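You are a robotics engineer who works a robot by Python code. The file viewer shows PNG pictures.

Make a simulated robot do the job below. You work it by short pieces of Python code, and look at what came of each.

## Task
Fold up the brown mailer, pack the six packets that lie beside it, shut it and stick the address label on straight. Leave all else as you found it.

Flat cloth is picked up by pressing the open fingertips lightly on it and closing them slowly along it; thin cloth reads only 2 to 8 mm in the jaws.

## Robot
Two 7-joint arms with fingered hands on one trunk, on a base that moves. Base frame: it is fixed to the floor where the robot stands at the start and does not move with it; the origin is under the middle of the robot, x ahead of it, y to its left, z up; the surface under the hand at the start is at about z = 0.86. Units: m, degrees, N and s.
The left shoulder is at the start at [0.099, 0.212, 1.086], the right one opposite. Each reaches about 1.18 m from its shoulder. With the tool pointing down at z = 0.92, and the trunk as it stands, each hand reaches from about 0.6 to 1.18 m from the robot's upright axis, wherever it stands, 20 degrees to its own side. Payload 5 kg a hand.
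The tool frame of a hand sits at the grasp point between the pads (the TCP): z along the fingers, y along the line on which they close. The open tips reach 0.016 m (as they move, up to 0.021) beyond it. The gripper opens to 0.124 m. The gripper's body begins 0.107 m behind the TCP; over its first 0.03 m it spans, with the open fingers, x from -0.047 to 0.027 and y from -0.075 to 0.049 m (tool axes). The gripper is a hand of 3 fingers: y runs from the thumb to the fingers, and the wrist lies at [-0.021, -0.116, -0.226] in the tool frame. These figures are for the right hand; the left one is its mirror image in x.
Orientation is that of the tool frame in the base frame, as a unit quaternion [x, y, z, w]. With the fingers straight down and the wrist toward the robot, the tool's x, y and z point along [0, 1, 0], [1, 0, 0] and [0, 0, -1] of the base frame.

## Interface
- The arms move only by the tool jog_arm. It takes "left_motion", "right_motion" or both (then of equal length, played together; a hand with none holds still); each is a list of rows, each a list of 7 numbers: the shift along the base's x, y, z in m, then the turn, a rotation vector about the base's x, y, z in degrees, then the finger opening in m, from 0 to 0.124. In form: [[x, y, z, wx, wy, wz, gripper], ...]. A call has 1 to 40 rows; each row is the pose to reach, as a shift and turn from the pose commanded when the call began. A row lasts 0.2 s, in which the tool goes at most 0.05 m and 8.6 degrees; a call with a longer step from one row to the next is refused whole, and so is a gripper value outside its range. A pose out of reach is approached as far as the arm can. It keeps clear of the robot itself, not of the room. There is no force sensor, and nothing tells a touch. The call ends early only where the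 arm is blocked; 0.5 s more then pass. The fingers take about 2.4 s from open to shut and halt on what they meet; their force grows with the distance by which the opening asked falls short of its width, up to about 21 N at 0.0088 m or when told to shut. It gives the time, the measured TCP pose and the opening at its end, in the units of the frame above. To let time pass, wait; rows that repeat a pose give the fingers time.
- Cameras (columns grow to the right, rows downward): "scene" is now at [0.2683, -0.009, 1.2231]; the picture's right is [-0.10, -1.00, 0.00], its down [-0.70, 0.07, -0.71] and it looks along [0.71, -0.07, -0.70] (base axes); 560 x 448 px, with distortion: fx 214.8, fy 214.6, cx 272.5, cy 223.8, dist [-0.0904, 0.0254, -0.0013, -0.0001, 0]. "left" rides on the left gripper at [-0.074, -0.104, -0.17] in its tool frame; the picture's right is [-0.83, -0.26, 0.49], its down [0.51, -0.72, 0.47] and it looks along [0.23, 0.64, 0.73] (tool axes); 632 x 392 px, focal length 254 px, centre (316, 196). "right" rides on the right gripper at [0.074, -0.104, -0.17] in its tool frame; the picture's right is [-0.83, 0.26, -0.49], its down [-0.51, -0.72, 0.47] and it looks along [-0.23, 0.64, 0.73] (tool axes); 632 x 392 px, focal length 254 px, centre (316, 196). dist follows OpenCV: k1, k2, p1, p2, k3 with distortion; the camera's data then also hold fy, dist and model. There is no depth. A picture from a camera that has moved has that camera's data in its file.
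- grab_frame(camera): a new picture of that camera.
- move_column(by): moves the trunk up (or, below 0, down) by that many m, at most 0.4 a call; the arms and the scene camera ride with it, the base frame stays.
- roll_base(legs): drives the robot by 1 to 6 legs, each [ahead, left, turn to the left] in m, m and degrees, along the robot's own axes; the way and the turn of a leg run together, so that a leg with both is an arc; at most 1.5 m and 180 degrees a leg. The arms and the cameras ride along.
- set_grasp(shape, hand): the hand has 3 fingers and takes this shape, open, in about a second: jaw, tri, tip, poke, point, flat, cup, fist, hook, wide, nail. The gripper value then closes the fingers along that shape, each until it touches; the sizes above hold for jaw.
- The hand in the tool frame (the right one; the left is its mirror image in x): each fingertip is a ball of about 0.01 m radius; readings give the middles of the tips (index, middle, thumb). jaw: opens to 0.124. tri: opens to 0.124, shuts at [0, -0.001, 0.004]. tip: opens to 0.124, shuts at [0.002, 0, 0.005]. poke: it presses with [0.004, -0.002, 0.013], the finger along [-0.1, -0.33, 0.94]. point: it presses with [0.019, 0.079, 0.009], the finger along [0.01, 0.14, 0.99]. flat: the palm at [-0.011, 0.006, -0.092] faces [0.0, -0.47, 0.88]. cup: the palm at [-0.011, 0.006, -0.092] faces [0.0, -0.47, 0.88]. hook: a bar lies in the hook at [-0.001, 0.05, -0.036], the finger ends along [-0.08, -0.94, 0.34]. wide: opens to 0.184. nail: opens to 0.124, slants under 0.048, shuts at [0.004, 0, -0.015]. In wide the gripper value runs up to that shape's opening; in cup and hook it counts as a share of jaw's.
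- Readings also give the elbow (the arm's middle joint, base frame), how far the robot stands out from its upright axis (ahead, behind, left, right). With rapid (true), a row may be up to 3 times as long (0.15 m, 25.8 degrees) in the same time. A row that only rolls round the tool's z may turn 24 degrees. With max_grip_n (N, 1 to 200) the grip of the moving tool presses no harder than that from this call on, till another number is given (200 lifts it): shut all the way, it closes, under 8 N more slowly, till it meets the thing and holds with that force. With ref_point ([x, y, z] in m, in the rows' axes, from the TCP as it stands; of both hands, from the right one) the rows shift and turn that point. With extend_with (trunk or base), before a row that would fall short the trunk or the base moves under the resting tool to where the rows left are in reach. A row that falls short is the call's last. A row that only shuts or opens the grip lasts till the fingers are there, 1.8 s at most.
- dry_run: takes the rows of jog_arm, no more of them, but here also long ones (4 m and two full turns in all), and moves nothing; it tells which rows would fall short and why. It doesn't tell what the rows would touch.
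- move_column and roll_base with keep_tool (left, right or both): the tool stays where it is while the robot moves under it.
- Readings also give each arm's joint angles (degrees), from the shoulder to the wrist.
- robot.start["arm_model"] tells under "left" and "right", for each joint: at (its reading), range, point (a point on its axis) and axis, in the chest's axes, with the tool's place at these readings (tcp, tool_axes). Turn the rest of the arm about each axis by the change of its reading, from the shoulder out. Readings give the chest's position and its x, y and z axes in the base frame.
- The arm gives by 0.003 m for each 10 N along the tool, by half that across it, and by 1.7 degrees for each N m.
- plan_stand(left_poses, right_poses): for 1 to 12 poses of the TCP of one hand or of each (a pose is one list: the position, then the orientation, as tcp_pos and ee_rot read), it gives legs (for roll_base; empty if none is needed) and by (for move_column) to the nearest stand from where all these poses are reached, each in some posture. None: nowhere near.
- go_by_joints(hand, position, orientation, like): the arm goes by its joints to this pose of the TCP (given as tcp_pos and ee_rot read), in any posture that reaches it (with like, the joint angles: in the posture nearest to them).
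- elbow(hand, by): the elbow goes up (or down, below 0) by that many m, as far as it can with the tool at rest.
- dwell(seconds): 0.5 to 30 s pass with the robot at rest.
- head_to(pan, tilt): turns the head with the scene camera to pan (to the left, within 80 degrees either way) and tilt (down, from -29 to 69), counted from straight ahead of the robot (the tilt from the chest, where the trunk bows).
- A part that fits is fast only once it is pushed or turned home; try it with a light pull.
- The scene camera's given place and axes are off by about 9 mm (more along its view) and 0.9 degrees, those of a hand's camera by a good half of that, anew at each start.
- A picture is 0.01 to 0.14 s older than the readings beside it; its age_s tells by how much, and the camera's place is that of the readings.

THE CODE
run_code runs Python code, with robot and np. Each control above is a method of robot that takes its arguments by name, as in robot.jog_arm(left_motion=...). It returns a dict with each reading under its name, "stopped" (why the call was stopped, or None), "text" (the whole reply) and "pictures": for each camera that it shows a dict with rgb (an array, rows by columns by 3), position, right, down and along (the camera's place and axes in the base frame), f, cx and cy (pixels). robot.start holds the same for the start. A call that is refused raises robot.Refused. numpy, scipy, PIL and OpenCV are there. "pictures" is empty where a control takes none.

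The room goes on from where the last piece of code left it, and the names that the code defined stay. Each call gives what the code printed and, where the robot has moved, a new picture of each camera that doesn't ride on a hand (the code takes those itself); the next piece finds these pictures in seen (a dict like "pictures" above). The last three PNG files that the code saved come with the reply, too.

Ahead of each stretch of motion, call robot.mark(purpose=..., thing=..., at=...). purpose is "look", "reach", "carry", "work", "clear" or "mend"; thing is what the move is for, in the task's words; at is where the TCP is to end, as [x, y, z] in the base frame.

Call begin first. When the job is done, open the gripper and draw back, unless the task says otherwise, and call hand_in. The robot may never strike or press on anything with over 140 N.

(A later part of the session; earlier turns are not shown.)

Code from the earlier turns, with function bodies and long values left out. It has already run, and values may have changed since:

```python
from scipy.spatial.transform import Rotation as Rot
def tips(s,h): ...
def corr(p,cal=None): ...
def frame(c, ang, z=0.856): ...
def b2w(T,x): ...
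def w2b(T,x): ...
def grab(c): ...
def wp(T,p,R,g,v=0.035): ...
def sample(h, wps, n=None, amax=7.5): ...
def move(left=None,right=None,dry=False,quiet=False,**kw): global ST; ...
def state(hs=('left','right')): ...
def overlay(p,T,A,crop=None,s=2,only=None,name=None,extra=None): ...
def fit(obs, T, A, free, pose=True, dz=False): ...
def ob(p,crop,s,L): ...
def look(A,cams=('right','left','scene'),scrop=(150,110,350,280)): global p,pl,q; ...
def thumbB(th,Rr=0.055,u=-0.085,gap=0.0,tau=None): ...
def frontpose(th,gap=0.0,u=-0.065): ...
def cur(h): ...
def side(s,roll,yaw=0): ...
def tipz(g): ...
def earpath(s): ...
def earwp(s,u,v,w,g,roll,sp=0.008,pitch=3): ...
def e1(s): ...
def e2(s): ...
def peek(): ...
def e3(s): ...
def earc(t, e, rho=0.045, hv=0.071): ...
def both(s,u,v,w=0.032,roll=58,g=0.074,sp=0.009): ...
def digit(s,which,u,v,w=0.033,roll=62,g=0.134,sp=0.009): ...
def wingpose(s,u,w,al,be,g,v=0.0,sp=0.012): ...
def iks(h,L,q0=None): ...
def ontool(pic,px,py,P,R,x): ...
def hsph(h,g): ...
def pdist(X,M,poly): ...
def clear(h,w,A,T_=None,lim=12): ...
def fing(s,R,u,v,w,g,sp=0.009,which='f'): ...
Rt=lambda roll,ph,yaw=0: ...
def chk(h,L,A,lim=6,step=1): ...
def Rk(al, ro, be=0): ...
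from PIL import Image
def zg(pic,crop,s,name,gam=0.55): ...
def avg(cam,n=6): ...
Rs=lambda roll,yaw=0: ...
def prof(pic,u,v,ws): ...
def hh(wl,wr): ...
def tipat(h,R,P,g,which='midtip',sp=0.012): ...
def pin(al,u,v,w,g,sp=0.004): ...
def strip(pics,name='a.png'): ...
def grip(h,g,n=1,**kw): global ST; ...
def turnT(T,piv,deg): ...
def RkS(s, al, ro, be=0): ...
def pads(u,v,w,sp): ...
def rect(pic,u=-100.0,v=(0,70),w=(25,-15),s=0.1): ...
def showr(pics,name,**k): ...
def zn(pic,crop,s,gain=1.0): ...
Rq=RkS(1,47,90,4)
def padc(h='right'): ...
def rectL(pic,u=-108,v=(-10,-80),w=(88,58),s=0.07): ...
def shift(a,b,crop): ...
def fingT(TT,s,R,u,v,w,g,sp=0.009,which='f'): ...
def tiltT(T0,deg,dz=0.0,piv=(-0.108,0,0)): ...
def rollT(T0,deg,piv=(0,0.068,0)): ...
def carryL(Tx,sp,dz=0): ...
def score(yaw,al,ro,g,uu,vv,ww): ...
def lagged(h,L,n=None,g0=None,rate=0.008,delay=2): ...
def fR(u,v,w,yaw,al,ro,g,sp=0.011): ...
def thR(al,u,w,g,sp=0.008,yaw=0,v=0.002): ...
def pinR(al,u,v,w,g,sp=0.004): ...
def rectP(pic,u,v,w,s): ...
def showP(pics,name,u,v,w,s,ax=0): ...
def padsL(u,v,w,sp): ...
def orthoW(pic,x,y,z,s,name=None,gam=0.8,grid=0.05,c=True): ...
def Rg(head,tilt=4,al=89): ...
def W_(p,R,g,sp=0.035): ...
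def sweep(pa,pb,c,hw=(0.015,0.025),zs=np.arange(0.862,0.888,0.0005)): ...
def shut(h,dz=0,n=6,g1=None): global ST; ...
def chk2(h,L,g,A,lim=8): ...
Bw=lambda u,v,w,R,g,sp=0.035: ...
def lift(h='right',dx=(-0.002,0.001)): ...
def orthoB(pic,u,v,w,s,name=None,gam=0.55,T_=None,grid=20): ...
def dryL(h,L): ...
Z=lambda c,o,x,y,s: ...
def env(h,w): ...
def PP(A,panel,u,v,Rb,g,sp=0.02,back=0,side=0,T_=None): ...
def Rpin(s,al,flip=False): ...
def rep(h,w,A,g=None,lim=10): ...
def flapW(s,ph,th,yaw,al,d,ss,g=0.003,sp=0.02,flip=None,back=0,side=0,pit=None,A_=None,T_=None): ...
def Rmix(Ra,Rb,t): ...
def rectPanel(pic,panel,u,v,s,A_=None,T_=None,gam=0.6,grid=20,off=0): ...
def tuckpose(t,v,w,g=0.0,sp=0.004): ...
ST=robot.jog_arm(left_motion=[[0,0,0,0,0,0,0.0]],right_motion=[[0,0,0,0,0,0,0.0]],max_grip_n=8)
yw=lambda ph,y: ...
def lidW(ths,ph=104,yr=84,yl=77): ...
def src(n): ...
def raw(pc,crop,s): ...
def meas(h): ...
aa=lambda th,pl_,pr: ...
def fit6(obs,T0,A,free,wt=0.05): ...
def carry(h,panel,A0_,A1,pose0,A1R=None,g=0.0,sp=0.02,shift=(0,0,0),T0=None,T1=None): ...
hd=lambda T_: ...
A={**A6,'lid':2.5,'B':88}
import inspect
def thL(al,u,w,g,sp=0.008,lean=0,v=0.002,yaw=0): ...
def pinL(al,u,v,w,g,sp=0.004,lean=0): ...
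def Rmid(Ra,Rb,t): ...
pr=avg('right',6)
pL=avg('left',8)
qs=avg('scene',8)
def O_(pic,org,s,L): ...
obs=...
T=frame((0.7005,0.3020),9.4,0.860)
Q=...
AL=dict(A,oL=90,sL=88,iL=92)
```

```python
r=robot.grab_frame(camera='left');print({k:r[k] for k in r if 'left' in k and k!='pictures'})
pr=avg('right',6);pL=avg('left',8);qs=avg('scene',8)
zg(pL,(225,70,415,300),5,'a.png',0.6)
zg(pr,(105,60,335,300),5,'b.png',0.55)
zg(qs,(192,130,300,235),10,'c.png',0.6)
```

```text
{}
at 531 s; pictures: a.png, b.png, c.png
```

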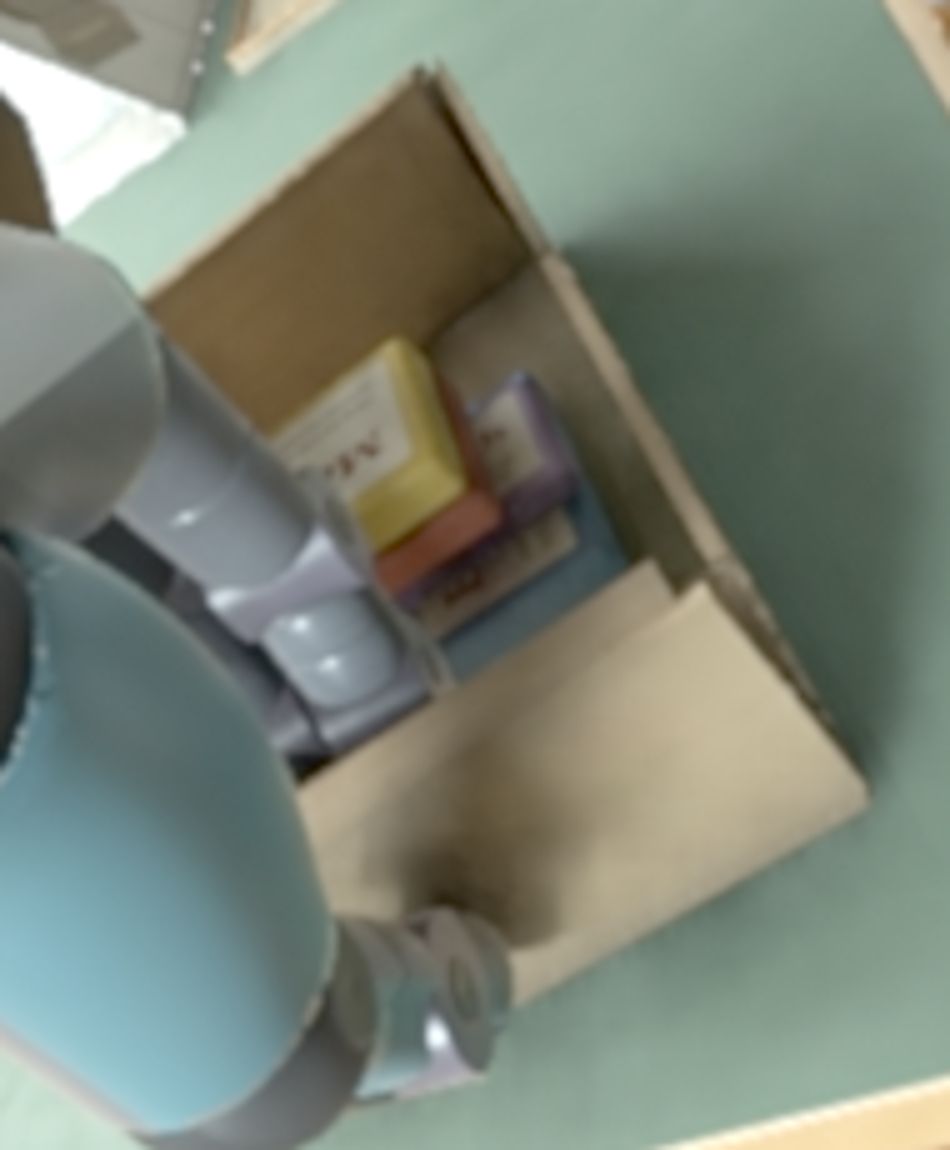

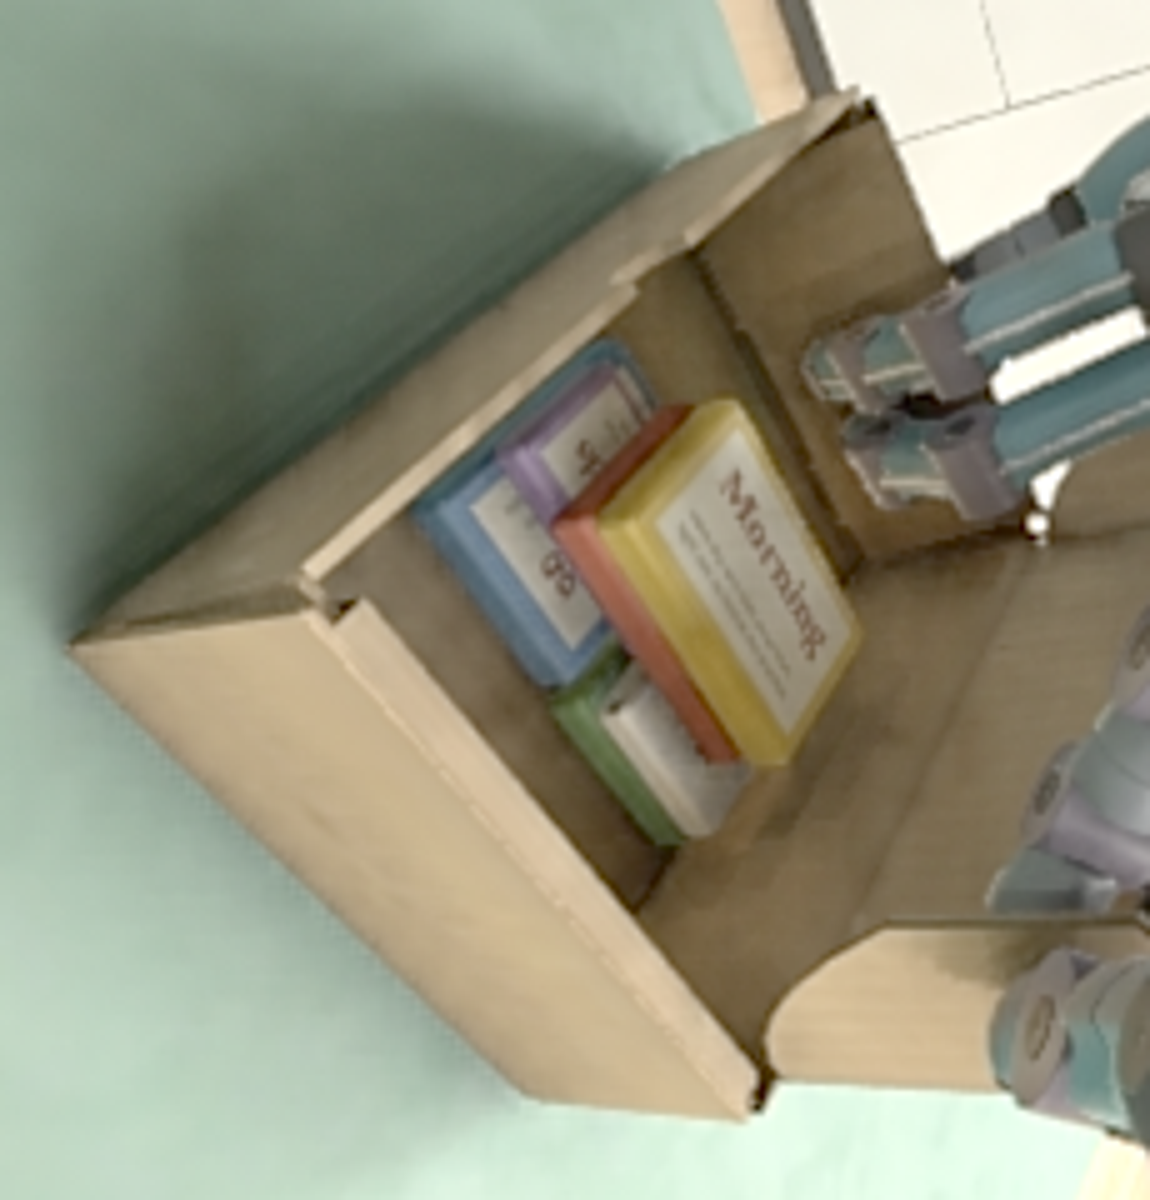

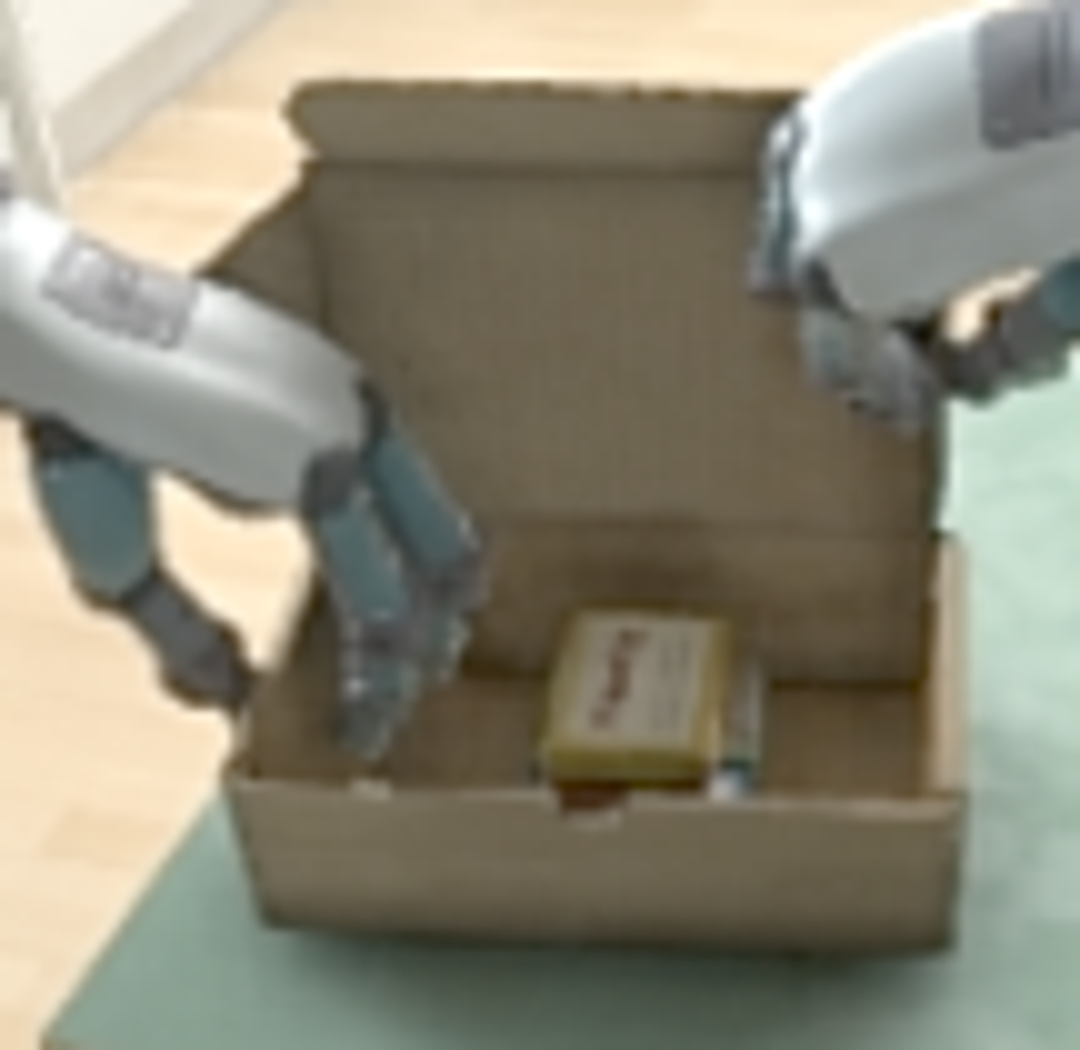

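```python
obs=O_(pL,(225,70),5,[(872,797,'oL',-109.5,-68),(705,582,'oL',-173,-68),(440,62,'F',107,-131)])+O_(pr,(105,60),5,[(72,648,'oR',108,-68),(308,610,'oR',173,-68),(745,1118,'oR',173,68),(527,1098,'oR',108,68),(855,90,'F',-106,-131)])+O_(qs,(192,130),10,[(270,922,'F',-108,-67),(955,948,'F',108,-67),(965,800,'F',107,-131),(228,778,'F',-107,-131)])
Tn,An=fit(obs,T,A,['oL','F'],dz=True)
print(w2b(Tn,tips(ST,'left'))*1000)
```

```text
pose [699.9 297.5  10.  861.1] {'oL': 90.3, 'F': 86.9} res [-0.7, -0.4, -2.6, 0.6, -3.4, 0.7, -4.5, 0.1, -1.2, -0.0, 1.9, -0.7, 0.1, -0.7, -0.3, -2.1, -1.1, 0.7, -0.7, 0.3, -1.0, 0.0, -0.6, 0.1]
[[ -84.06194851   -5.60091111   33.67447266]
 [ -80.85331046   17.80156049   36.80639936]
 [-118.45830908    2.63861483   31.95674399]]
at 531 s; pictures: none, as the robot has not moved
```

```python
T=frame((0.6999,0.2975),10.0,0.860);A.update(F=86.9)
cr,Rr=cur('right');print(cr*1000,Rr.round(2),Rot.from_matrix(Rq@Rr.T).as_rotvec(degrees=True))
A2=dict(A,dR=47,lid=14,dL=40,sL=85,iL=90)
R1=[wp(T,cr-Rr[:,2]*0.005,Rr,0.020,0.004),wp(T,cr-Rr[:,2]*0.040+[0,-0.004,0],Rmid(Rr,Rq,0.05),0.030,0.012),wp(T,(0.075,-0.052,0.165),Rmid(Rr,Rq,0.4),0.02,0.022),wp(T,(0.0,-0.062,0.135),Rmid(Rr,Rq,0.9),0.004,0.025),wp(T,(-0.06,-0.056,0.108),Rq,0.004,0.02),pads(-0.102,-0.0475,0.089,0.012)]
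for w in R1: print((w2b(T,w[0])*1000).round(),clear('right',w,A2,lim=10),clear('right',w,dict(A2,lid=2,dR=88),lim=10))
chk('right',R1,A2,lim=3)
n=sample('right',R1);iks('right',sample('right',R1,n)[::3])
r=move(right=R1,dry=True)
```

```text
[ 96.6843232   27.90556091 151.78328386] [[ 0.05 -1.   -0.05]
 [-0.78 -0.07  0.62]
 [-0.62  0.01 -0.79]] [-33.8501274   39.95018277   9.36530524]
[ 97.  25. 156.] {'lid': ('midtip', -2), 'tuck': ('mid0', -12), 'dR': ('th2', -12)} {'dR': ('thtip', 5)}
[ 99.  -1. 183.] {'tuck': ('mid1', -9), 'dR': ('thtip', 8)} {}
[ 75. -52. 165.] {} {}
[  0. -62. 135.] {} {}
[-60. -56. 108.] {} {}
[-92. -51.  85.] {'dR': ('wrist', 1), 'sL': ('thtip', 7), 'iL': ('thtip', 7)} {'sL': ('thtip', 7), 'iL': ('thtip', 7)}
0 [ 97.  26. 154.] {'lid': ('midtip', -3), 'tuck': ('mid0', -12), 'dR': ('th2', -12)}
1 [ 97.  24. 157.] {'lid': ('midtip', -1), 'tuck': ('mid0', -11), 'dR': ('th2', -12)}
2 [ 98.  15. 166.] {'tuck': ('mid0', -11), 'dR': ('th2', -8)}
3 [ 98.   7. 174.] {'tuck': ('mid1', -11), 'dR': ('thtip', -2)}
4 [ 99.  -1. 183.] {'tuck': ('mid1', -9)}
17 [-92. -51.  85.] {'dR': ('wrist', 1)}
[  97.   47.  -56.  110. -109.   59.  139.] 0.0 0.0 elb [ 0.51 -0.33  1.06] wrist(box) [187. -63. 309.]
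[  98.   48.  -55.  112. -107.   60.  140.] 0.0 0.0 elb [ 0.51 -0.34  1.06] wrist(box) [193. -79. 329.]
[ 93.  50. -51. 115. -96.  55. 142.] 0.0 0.0 elb [ 0.49 -0.36  1.04] wrist(box) [208. -95. 315.]
[ 83.  45. -45. 109. -81.  48. 137.] 0.0 0.0 elb [ 0.48 -0.33  0.98] wrist(box) [194. -74. 257.]
[ 79.  37. -44. 104. -74.  45. 132.] 0.0 0.0 elb [ 0.47 -0.28  0.93] wrist(box) [152. -54. 205.]
[ 78.  32. -45. 100. -75.  44. 131.] 0.0 0.0 elb [ 0.47 -0.24  0.91] wrist(box) [112. -46. 176.]
18 rows: every row is in reach
right fingertips at the last pose, as now bent (base frame): [[0.623, 0.387, 0.948], [0.647, 0.389, 0.949], [0.634, 0.371, 0.935]]
at 531 s; pictures: scene
```

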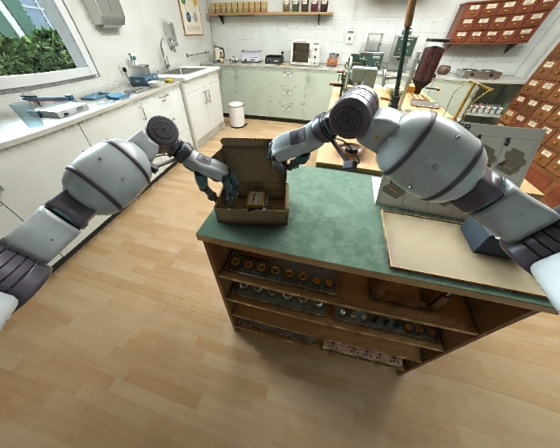

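```python
R1=[wp(T,cr-Rr[:,2]*0.004,Rr,0.020,0.004),wp(T,(0.099,-0.012,0.163),Rmid(Rr,Rq,0.08),0.030,0.012),wp(T,(0.075,-0.056,0.155),Rmid(Rr,Rq,0.45),0.02,0.022),wp(T,(0.0,-0.062,0.132),Rmid(Rr,Rq,0.9),0.004,0.025),wp(T,(-0.058,-0.057,0.108),Rq,0.004,0.02)]
Lq=[pinL(84,0.1005,0.002,0.031,0.030,0.003,3),pinL(86,0.1015,0.002,0.021,0.031,0.003,1)]
print(clear('left',Lq[-1],dict(A,sL=82,iL=82),lim=6))
robot.mark(purpose='mend',thing='left inner wall of the mailer, pressed out against the ears',at=[float(x) for x in Lq[-1][0]])
r=move(left=Lq,right=R1,max_grip_n=200)
if not r['stopped']:
    r=move(left=[pinL(85,0.1025,0.002,0.021,0.012,0.0003),pinL(80,0.105,0.002,0.0225,0.0,0.0006),pinL(75,0.1068,0.002,0.024,0.0,0.0005)])
r3=avg('right',8);l3=avg('left',6)
showP([r3],'a.png',-100.,(-75,75),(35,-15),0.12);showP([l3],'b.png',-108.,(0,-85),(90,-10),0.12)
q=grab('scene');overlay(q,T,dict(A,sL=88,iL=90,dR=47),(160,110,340,260),5,name='c.png')
```

```text
{'iL': ('idxtip', 0), 'dL': ('palm', -9)}
left t 534.7 tcp(box) [-102.9    1.    25.2] err [-1.2 -1.   1.2] [-0.1  0.1  0.1] w 0.0283 q [95.6, 33.7, -56.4, 78.6, 100.3, -81.7, -61.0] elb [0.254, 0.6304, 1.0186]
   tips(box) [[-83.4, -7.1, 22.4], [-81.3, 15.8, 22.2], [-122.7, -0.0, 22.4]] tool [[-0.0082, 0.0192, 0.004], [0.0147, 0.0214, 0.0047], [-0.001, -0.0199, 0.0014]]
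right t 534.7 tcp(box) [-55.5 -56.5 108.2] err [2.5 0.5 0.2] [-0.1 -0.3 -0. ] w 0.0041 q [79.3, 35.2, -46.6, 101.1, -72.3, 43.1, 130.7] elb [0.4759, -0.2621, 0.9251]
   tips(box) [[-67.6, -63.7, 111.7], [-67.0, -40.5, 113.4], [-48.2, -56.5, 96.5]] tool [[0.0076, 0.0113, 0.0052], [-0.0157, 0.012, 0.0051], [0.0002, -0.0133, 0.0037]]
left t 537.8 tcp(box) [-109.7    1.4   27.9] err [-2.2 -0.6  1. ] [ 0.1  0.3 -0. ] w 0.0141 q [92.3, 34.3, -52.1, 75.1, 108.7, -81.0, -67.0] elb [0.2425, 0.6338, 1.0032]
   tips(box) [[-95.2, -7.6, 27.4], [-92.8, 17.5, 27.9], [-119.4, 0.9, 24.2]] tool [[-0.009, 0.0139, 0.0041], [0.0161, 0.0164, 0.0043], [-0.0005, -0.0103, 0.0011]]
at 538 s; pictures: scene, a.png, b.png, c.png
```

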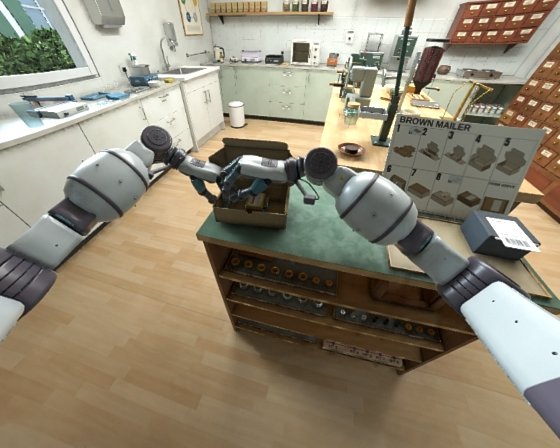

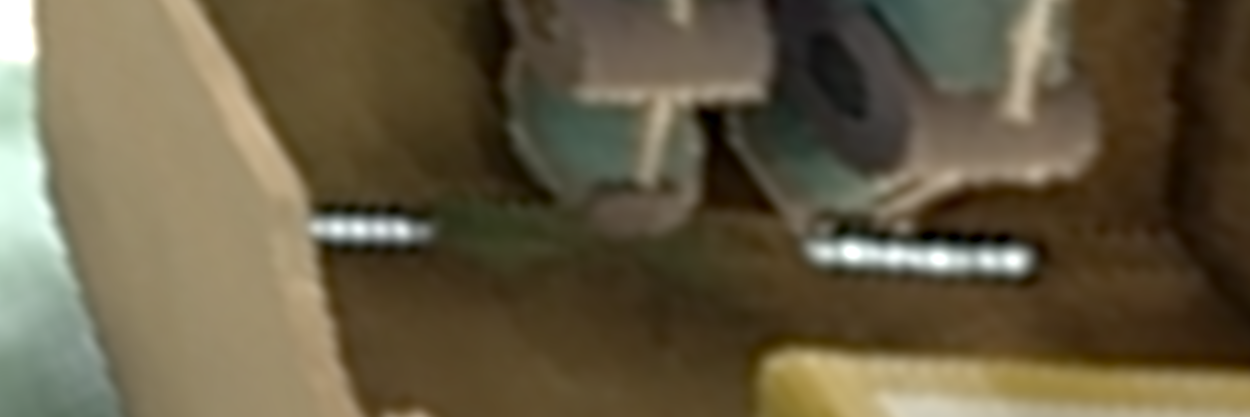

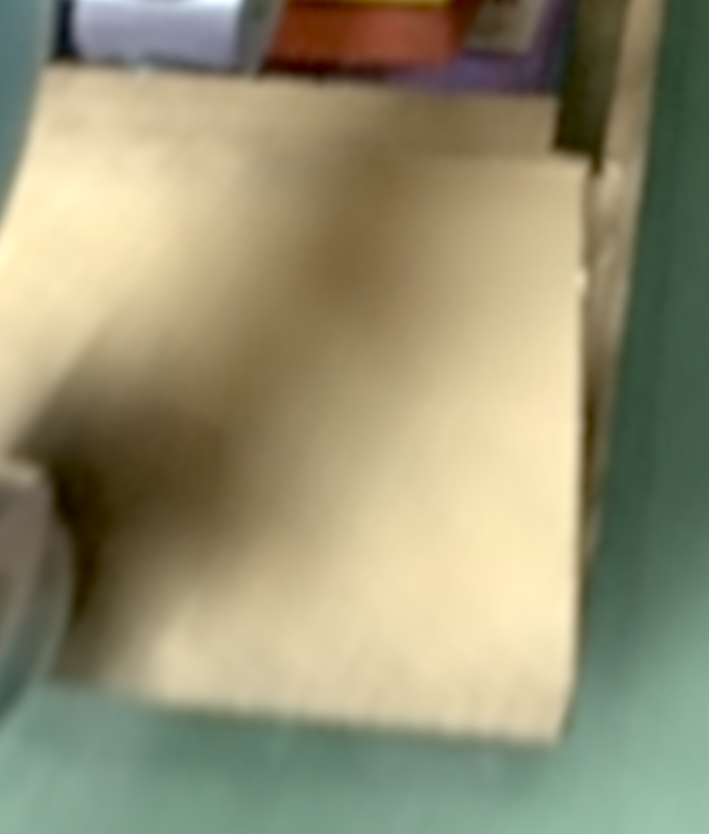

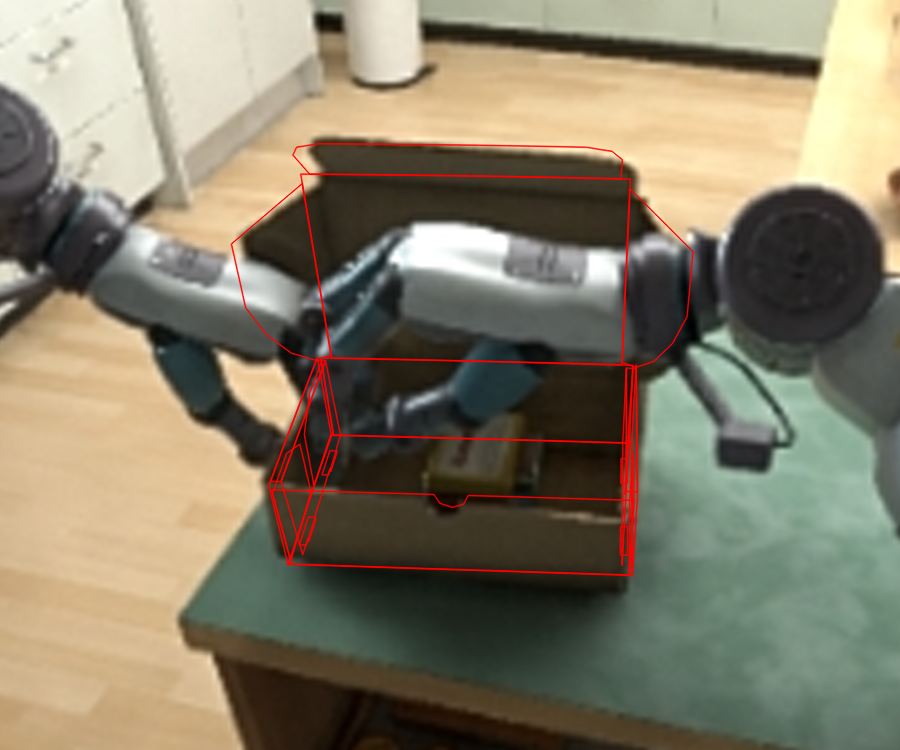

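```python
qs=avg('scene',8)
Image.fromarray(r3['rgb'].astype('uint8')).resize((1264,784),Image.BICUBIC).save('a.png')
zg(l3,(225,70,425,320),5,'b.png',0.6)
zg(qs,(192,130,300,235),10,'c.png',0.6)
```

```text
at 538 s; pictures: a.png, b.png, c.png
```

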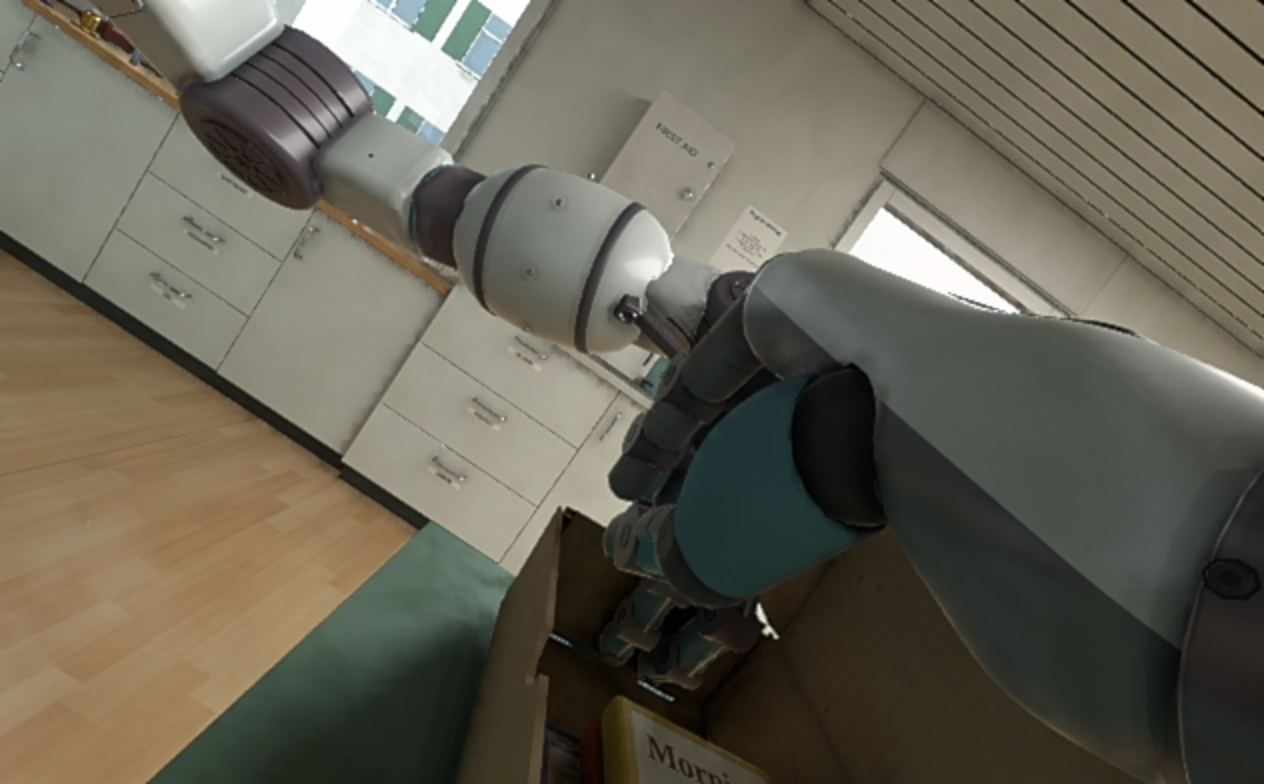

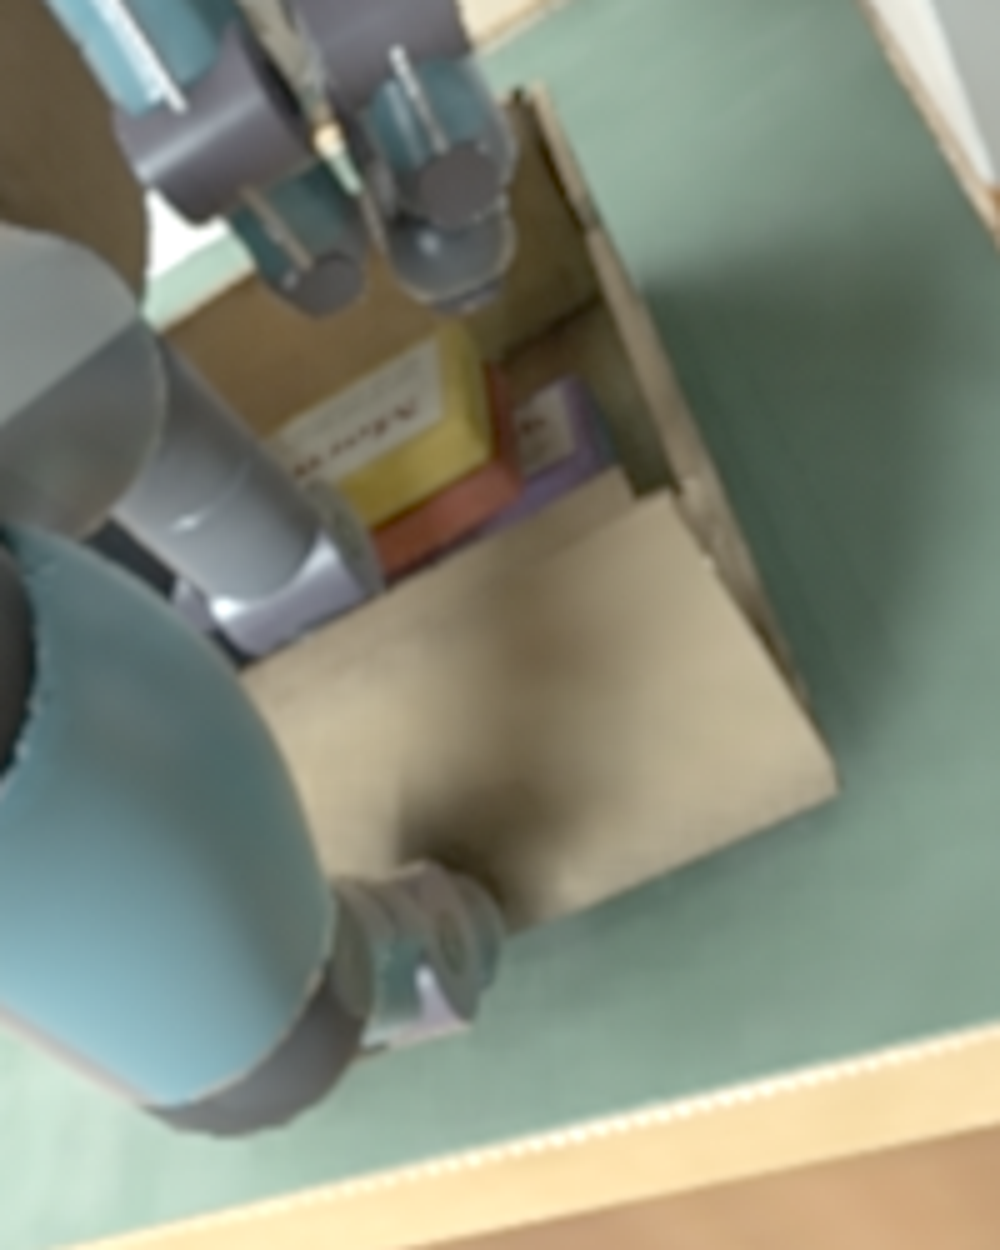

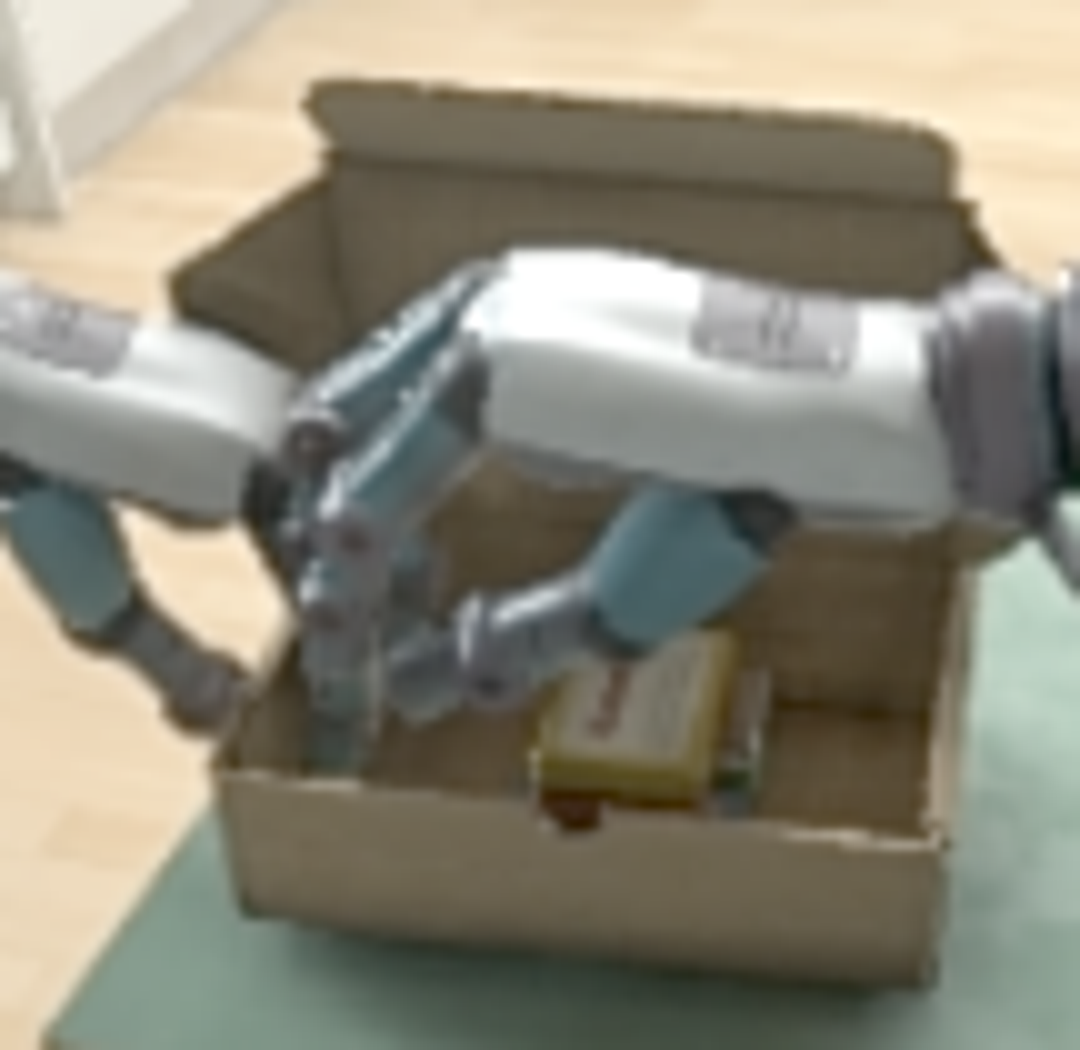

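```python
obs=O_(l3,(225,70),5,[(838,792,'oL',-109.5,-68),(668,490,'oL',-173,-68),(540,85,'F',107,-131)])+O_(r3,(0,0),2,[(560,507,'F',-106,-131),(674,699,'base',-100.5,49),(640,683,'base',-100.5,22),(572,645,'base',-100.5,-22),(779,638,'B',-100,131)])+O_(qs,(192,130),10,[(245,915,'F',-108,-67),(935,988,'F',108,-67),(945,845,'F',107,-131),(213,768,'F',-107,-131)])
T6,A6=fit6(obs,T,A,['oL','F'])
print(w2b(T6,tips(ST,'left'))*1000)
print(w2b(T,b2w(T6,np.array([[-0.108,-0.067,0],[-0.108,0.067,0],[0.108,-0.067,0],[0.108,0.067,0]])))*1000)
print(np.array(ST['left_joint angles']))
```

```text
d [ 1.6 -9.5  3.6  1.7  1.2 -5.2] {'oL': 94.7, 'F': 88.3} res [0.3, -0.4, -0.7, 0.2, -0.2, 0.3, 0.5, -1.1, 2.9, 2.0, -0.1, -0.2, -0.2, 1.4, -1.9, -3.3, 0.1, 0.6, -0.3, 1.1, -0.4, 0.5, -0.2, 0.4]
[[-9.70903546e+01 -6.19969387e+00  2.19039161e+01]
 [-9.68802631e+01  1.90234201e+01  2.16794525e+01]
 [-1.21847007e+02  7.64378836e-03  1.79710899e+01]]
[[-112.03624699  -66.51831905    4.06256566]
 [ -99.92079489   66.87877892    7.86125935]
 [ 103.03781139  -85.91561898   -0.72221938]
 [ 115.15326349   47.48147899    3.0764743 ]]
[ 92.3  34.3 -52.1  75.1 108.7 -81.  -67. ]
at 538 s; pictures: none, as the robot has not moved
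```

```python
LL=[pinL(82,0.1062,0.002,0.0168,0.0,0.001)]
c_=b2w(T,np.array([0.0016,-0.0095,0]));T=frame(c_[:2],10-5.2,0.860);print(c_)
RR=[wp(T,(-0.078,-0.0535,0.100),Rq,0.004,0.008),pads(-0.102,-0.0475,0.0895,0.006)]
n=max(sample('left',LL),sample('right',RR));H=[hh(a,b)[2] for a,b in zip(sample('left',LL,n),sample('right',RR,n))];print(H,[hh(LL[0],pads(-u,-0.0475,w,0.01))[2] for u,w in ((0.0955,0.086),(0.094,0.080),(0.093,0.072))])
A.update(oL=92,sL=85,iL=92,dR=47,dL=40,F=88)
chk('right',RR,dict(A,lid=6),lim=5)
if min(H)>=3:
    robot.mark(purpose='mend',thing='top of the left side wall of the mailer',at=[float(x) for x in RR[-1][0]])
    r=move(left=LL,right=RR)
    r4=avg('right',8);l4=avg('left',6)
    showP([r4],'a.png',-100.,(-45,75),(25,-15),0.1);showP([l4],'b.png',-108.,(0,-85),(100,-10),0.12);showP([r4],'c.png',-103.,(-80,-10),(90,55),0.07)
```

```text
[0.69082216 0.29427465 0.86      ]
[15, 12, 10, 10, 9, 9, 7, 6] [8, 9, 9]
left t 539.8 tcp(box) [-109.4    1.7   22.1] err [-0.5  0.1  2.3] [-0.  -0.1 -0.1] w 0.0144 q [94.4, 33.8, -55.0, 76.3, 103.9, -81.8, -63.7] elb [0.2526, 0.6311, 1.0117]
   tips(box) [[-95.2, -5.3, 20.4], [-94.8, 17.7, 21.0], [-119.3, 0.3, 19.6]] tool [[-0.0083, 0.0131, 0.0036], [0.0146, 0.0156, 0.0033], [-0.0005, -0.0103, 0.0011]]
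right t 539.8 tcp(box) [-91.7 -50.   86.1] err [0.4 1.3 0.6] [-0.4 -0.1  0.3] w 0.0041 q [79.4, 33.2, -50.8, 101.4, -81.0, 35.4, 137.5] elb [0.4778, -0.2434, 0.922]
   tips(box) [[-103.9, -57.3, 89.6], [-103.3, -34.0, 91.2], [-84.5, -50.0, 74.3]] tool [[0.0076, 0.0113, 0.0052], [-0.0157, 0.012, 0.0051], [0.0002, -0.0133, 0.0037]]
at 540 s; pictures: scene, a.png, b.png, c.png
```

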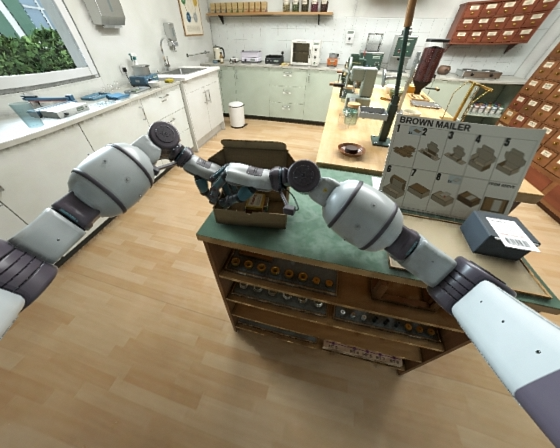

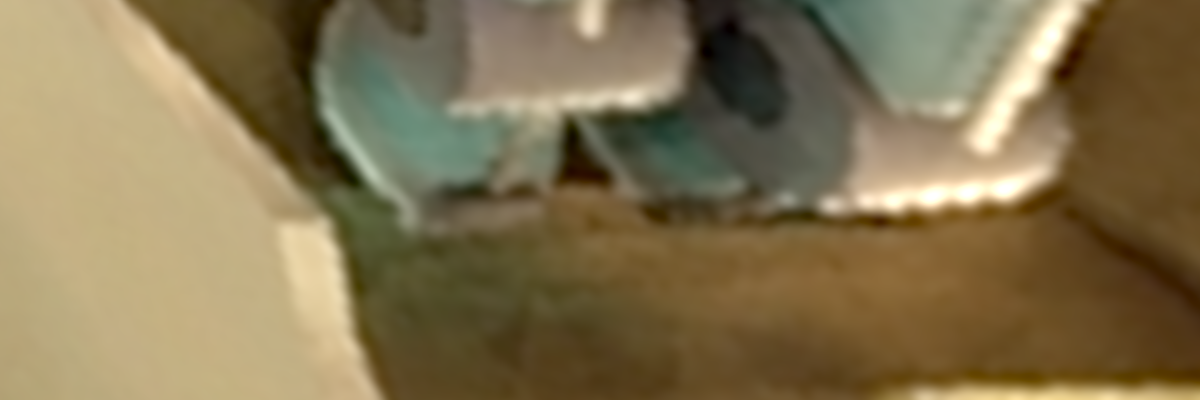

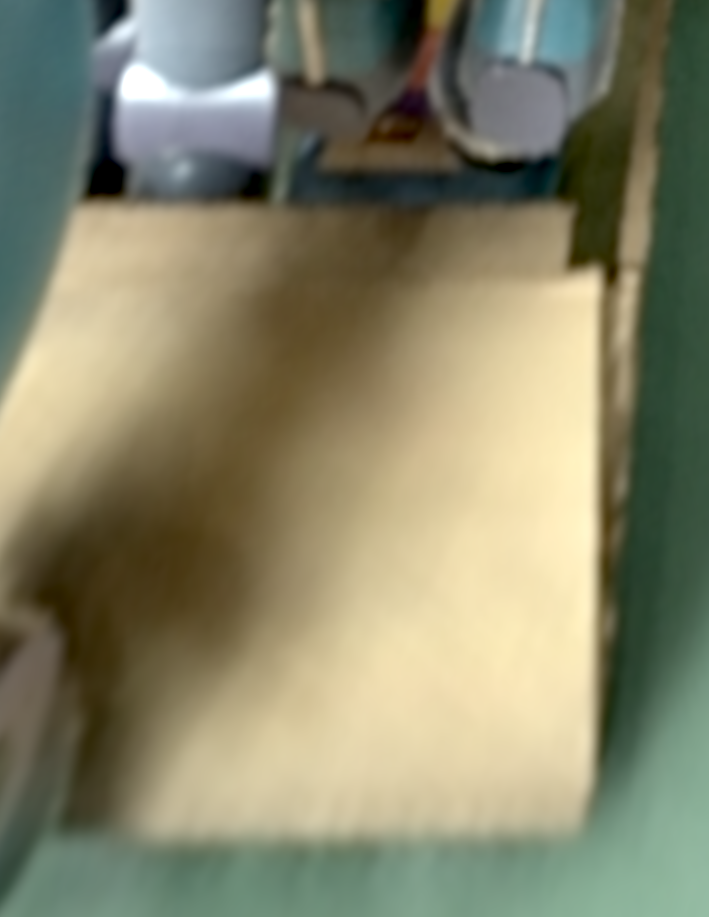

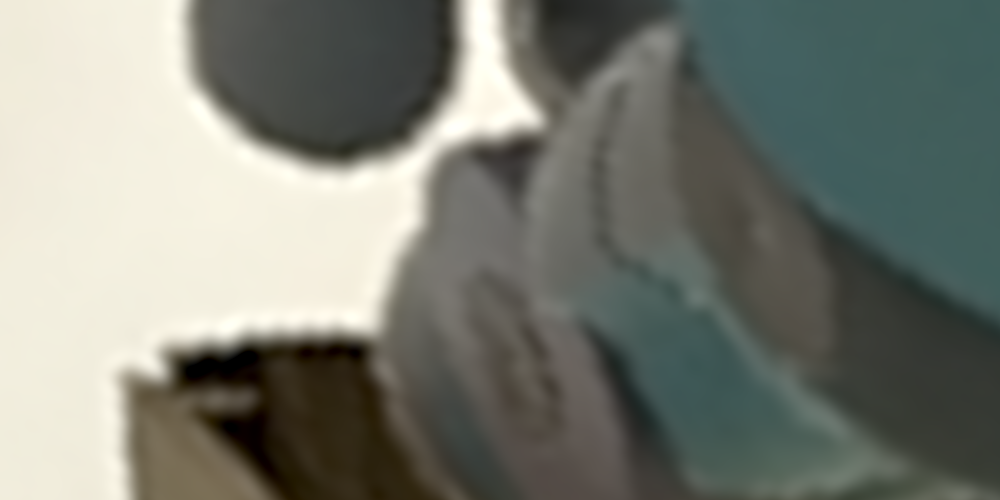

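```python
def triP(L):
    M=np.zeros((3,3));b=np.zeros(3);rs=[]
    for pic,X in L:
        o=w2b(T,np.array(corr(pic)['position']))*1000;d=np.array(X,float)-o;d/=np.linalg.norm(d);P=np.eye(3)-np.outer(d,d);M+=P;b+=P@o;rs.append((o,P))
    x=np.linalg.solve(M,b);return x.round(1),[round(float(np.linalg.norm(P@(x-o))),1) for o,P in rs]
print('strip inner front',triP([(l4,(-108,-68.8,75.4)),(r4,(-103,-61.4,66.3))]))
print('strip outer front',triP([(l4,(-108,-68.2,67.8)),(r4,(-103,-68.5,65.2))]))
print('index tip bottom',triP([(l4,(-108,-60.5,80.5)),(r4,(-103,-57,78.6))]))
print(w2b(T,np.array(corr(l4)['position']))*1000,w2b(T,np.array(corr(r4)['position']))*1000)
qs=avg('scene',8);overlay(grab('scene'),T,dict(A,lid=4),(180,125,310,240),8,name='c.png')
zg(r4,(255,225,375,365),8,'a.png',0.55);zg(l4,(290,130,410,250),9,'b.png',0.7)
```

```text
strip inner front (array([-97.4, -65.3,  67.7]), [1.9, 1.9])
strip outer front (array([-104.6,  -67.8,   64.7]), [0.2, 0.2])
index tip bottom (array([-103.4,  -58.2,   77.8]), [1.5, 1.5])
[-231.29775265  -90.10930615  178.27252287] [  98.94675706 -136.18885767  139.01053698]
at 540 s; pictures: c.png, a.png, b.png
```

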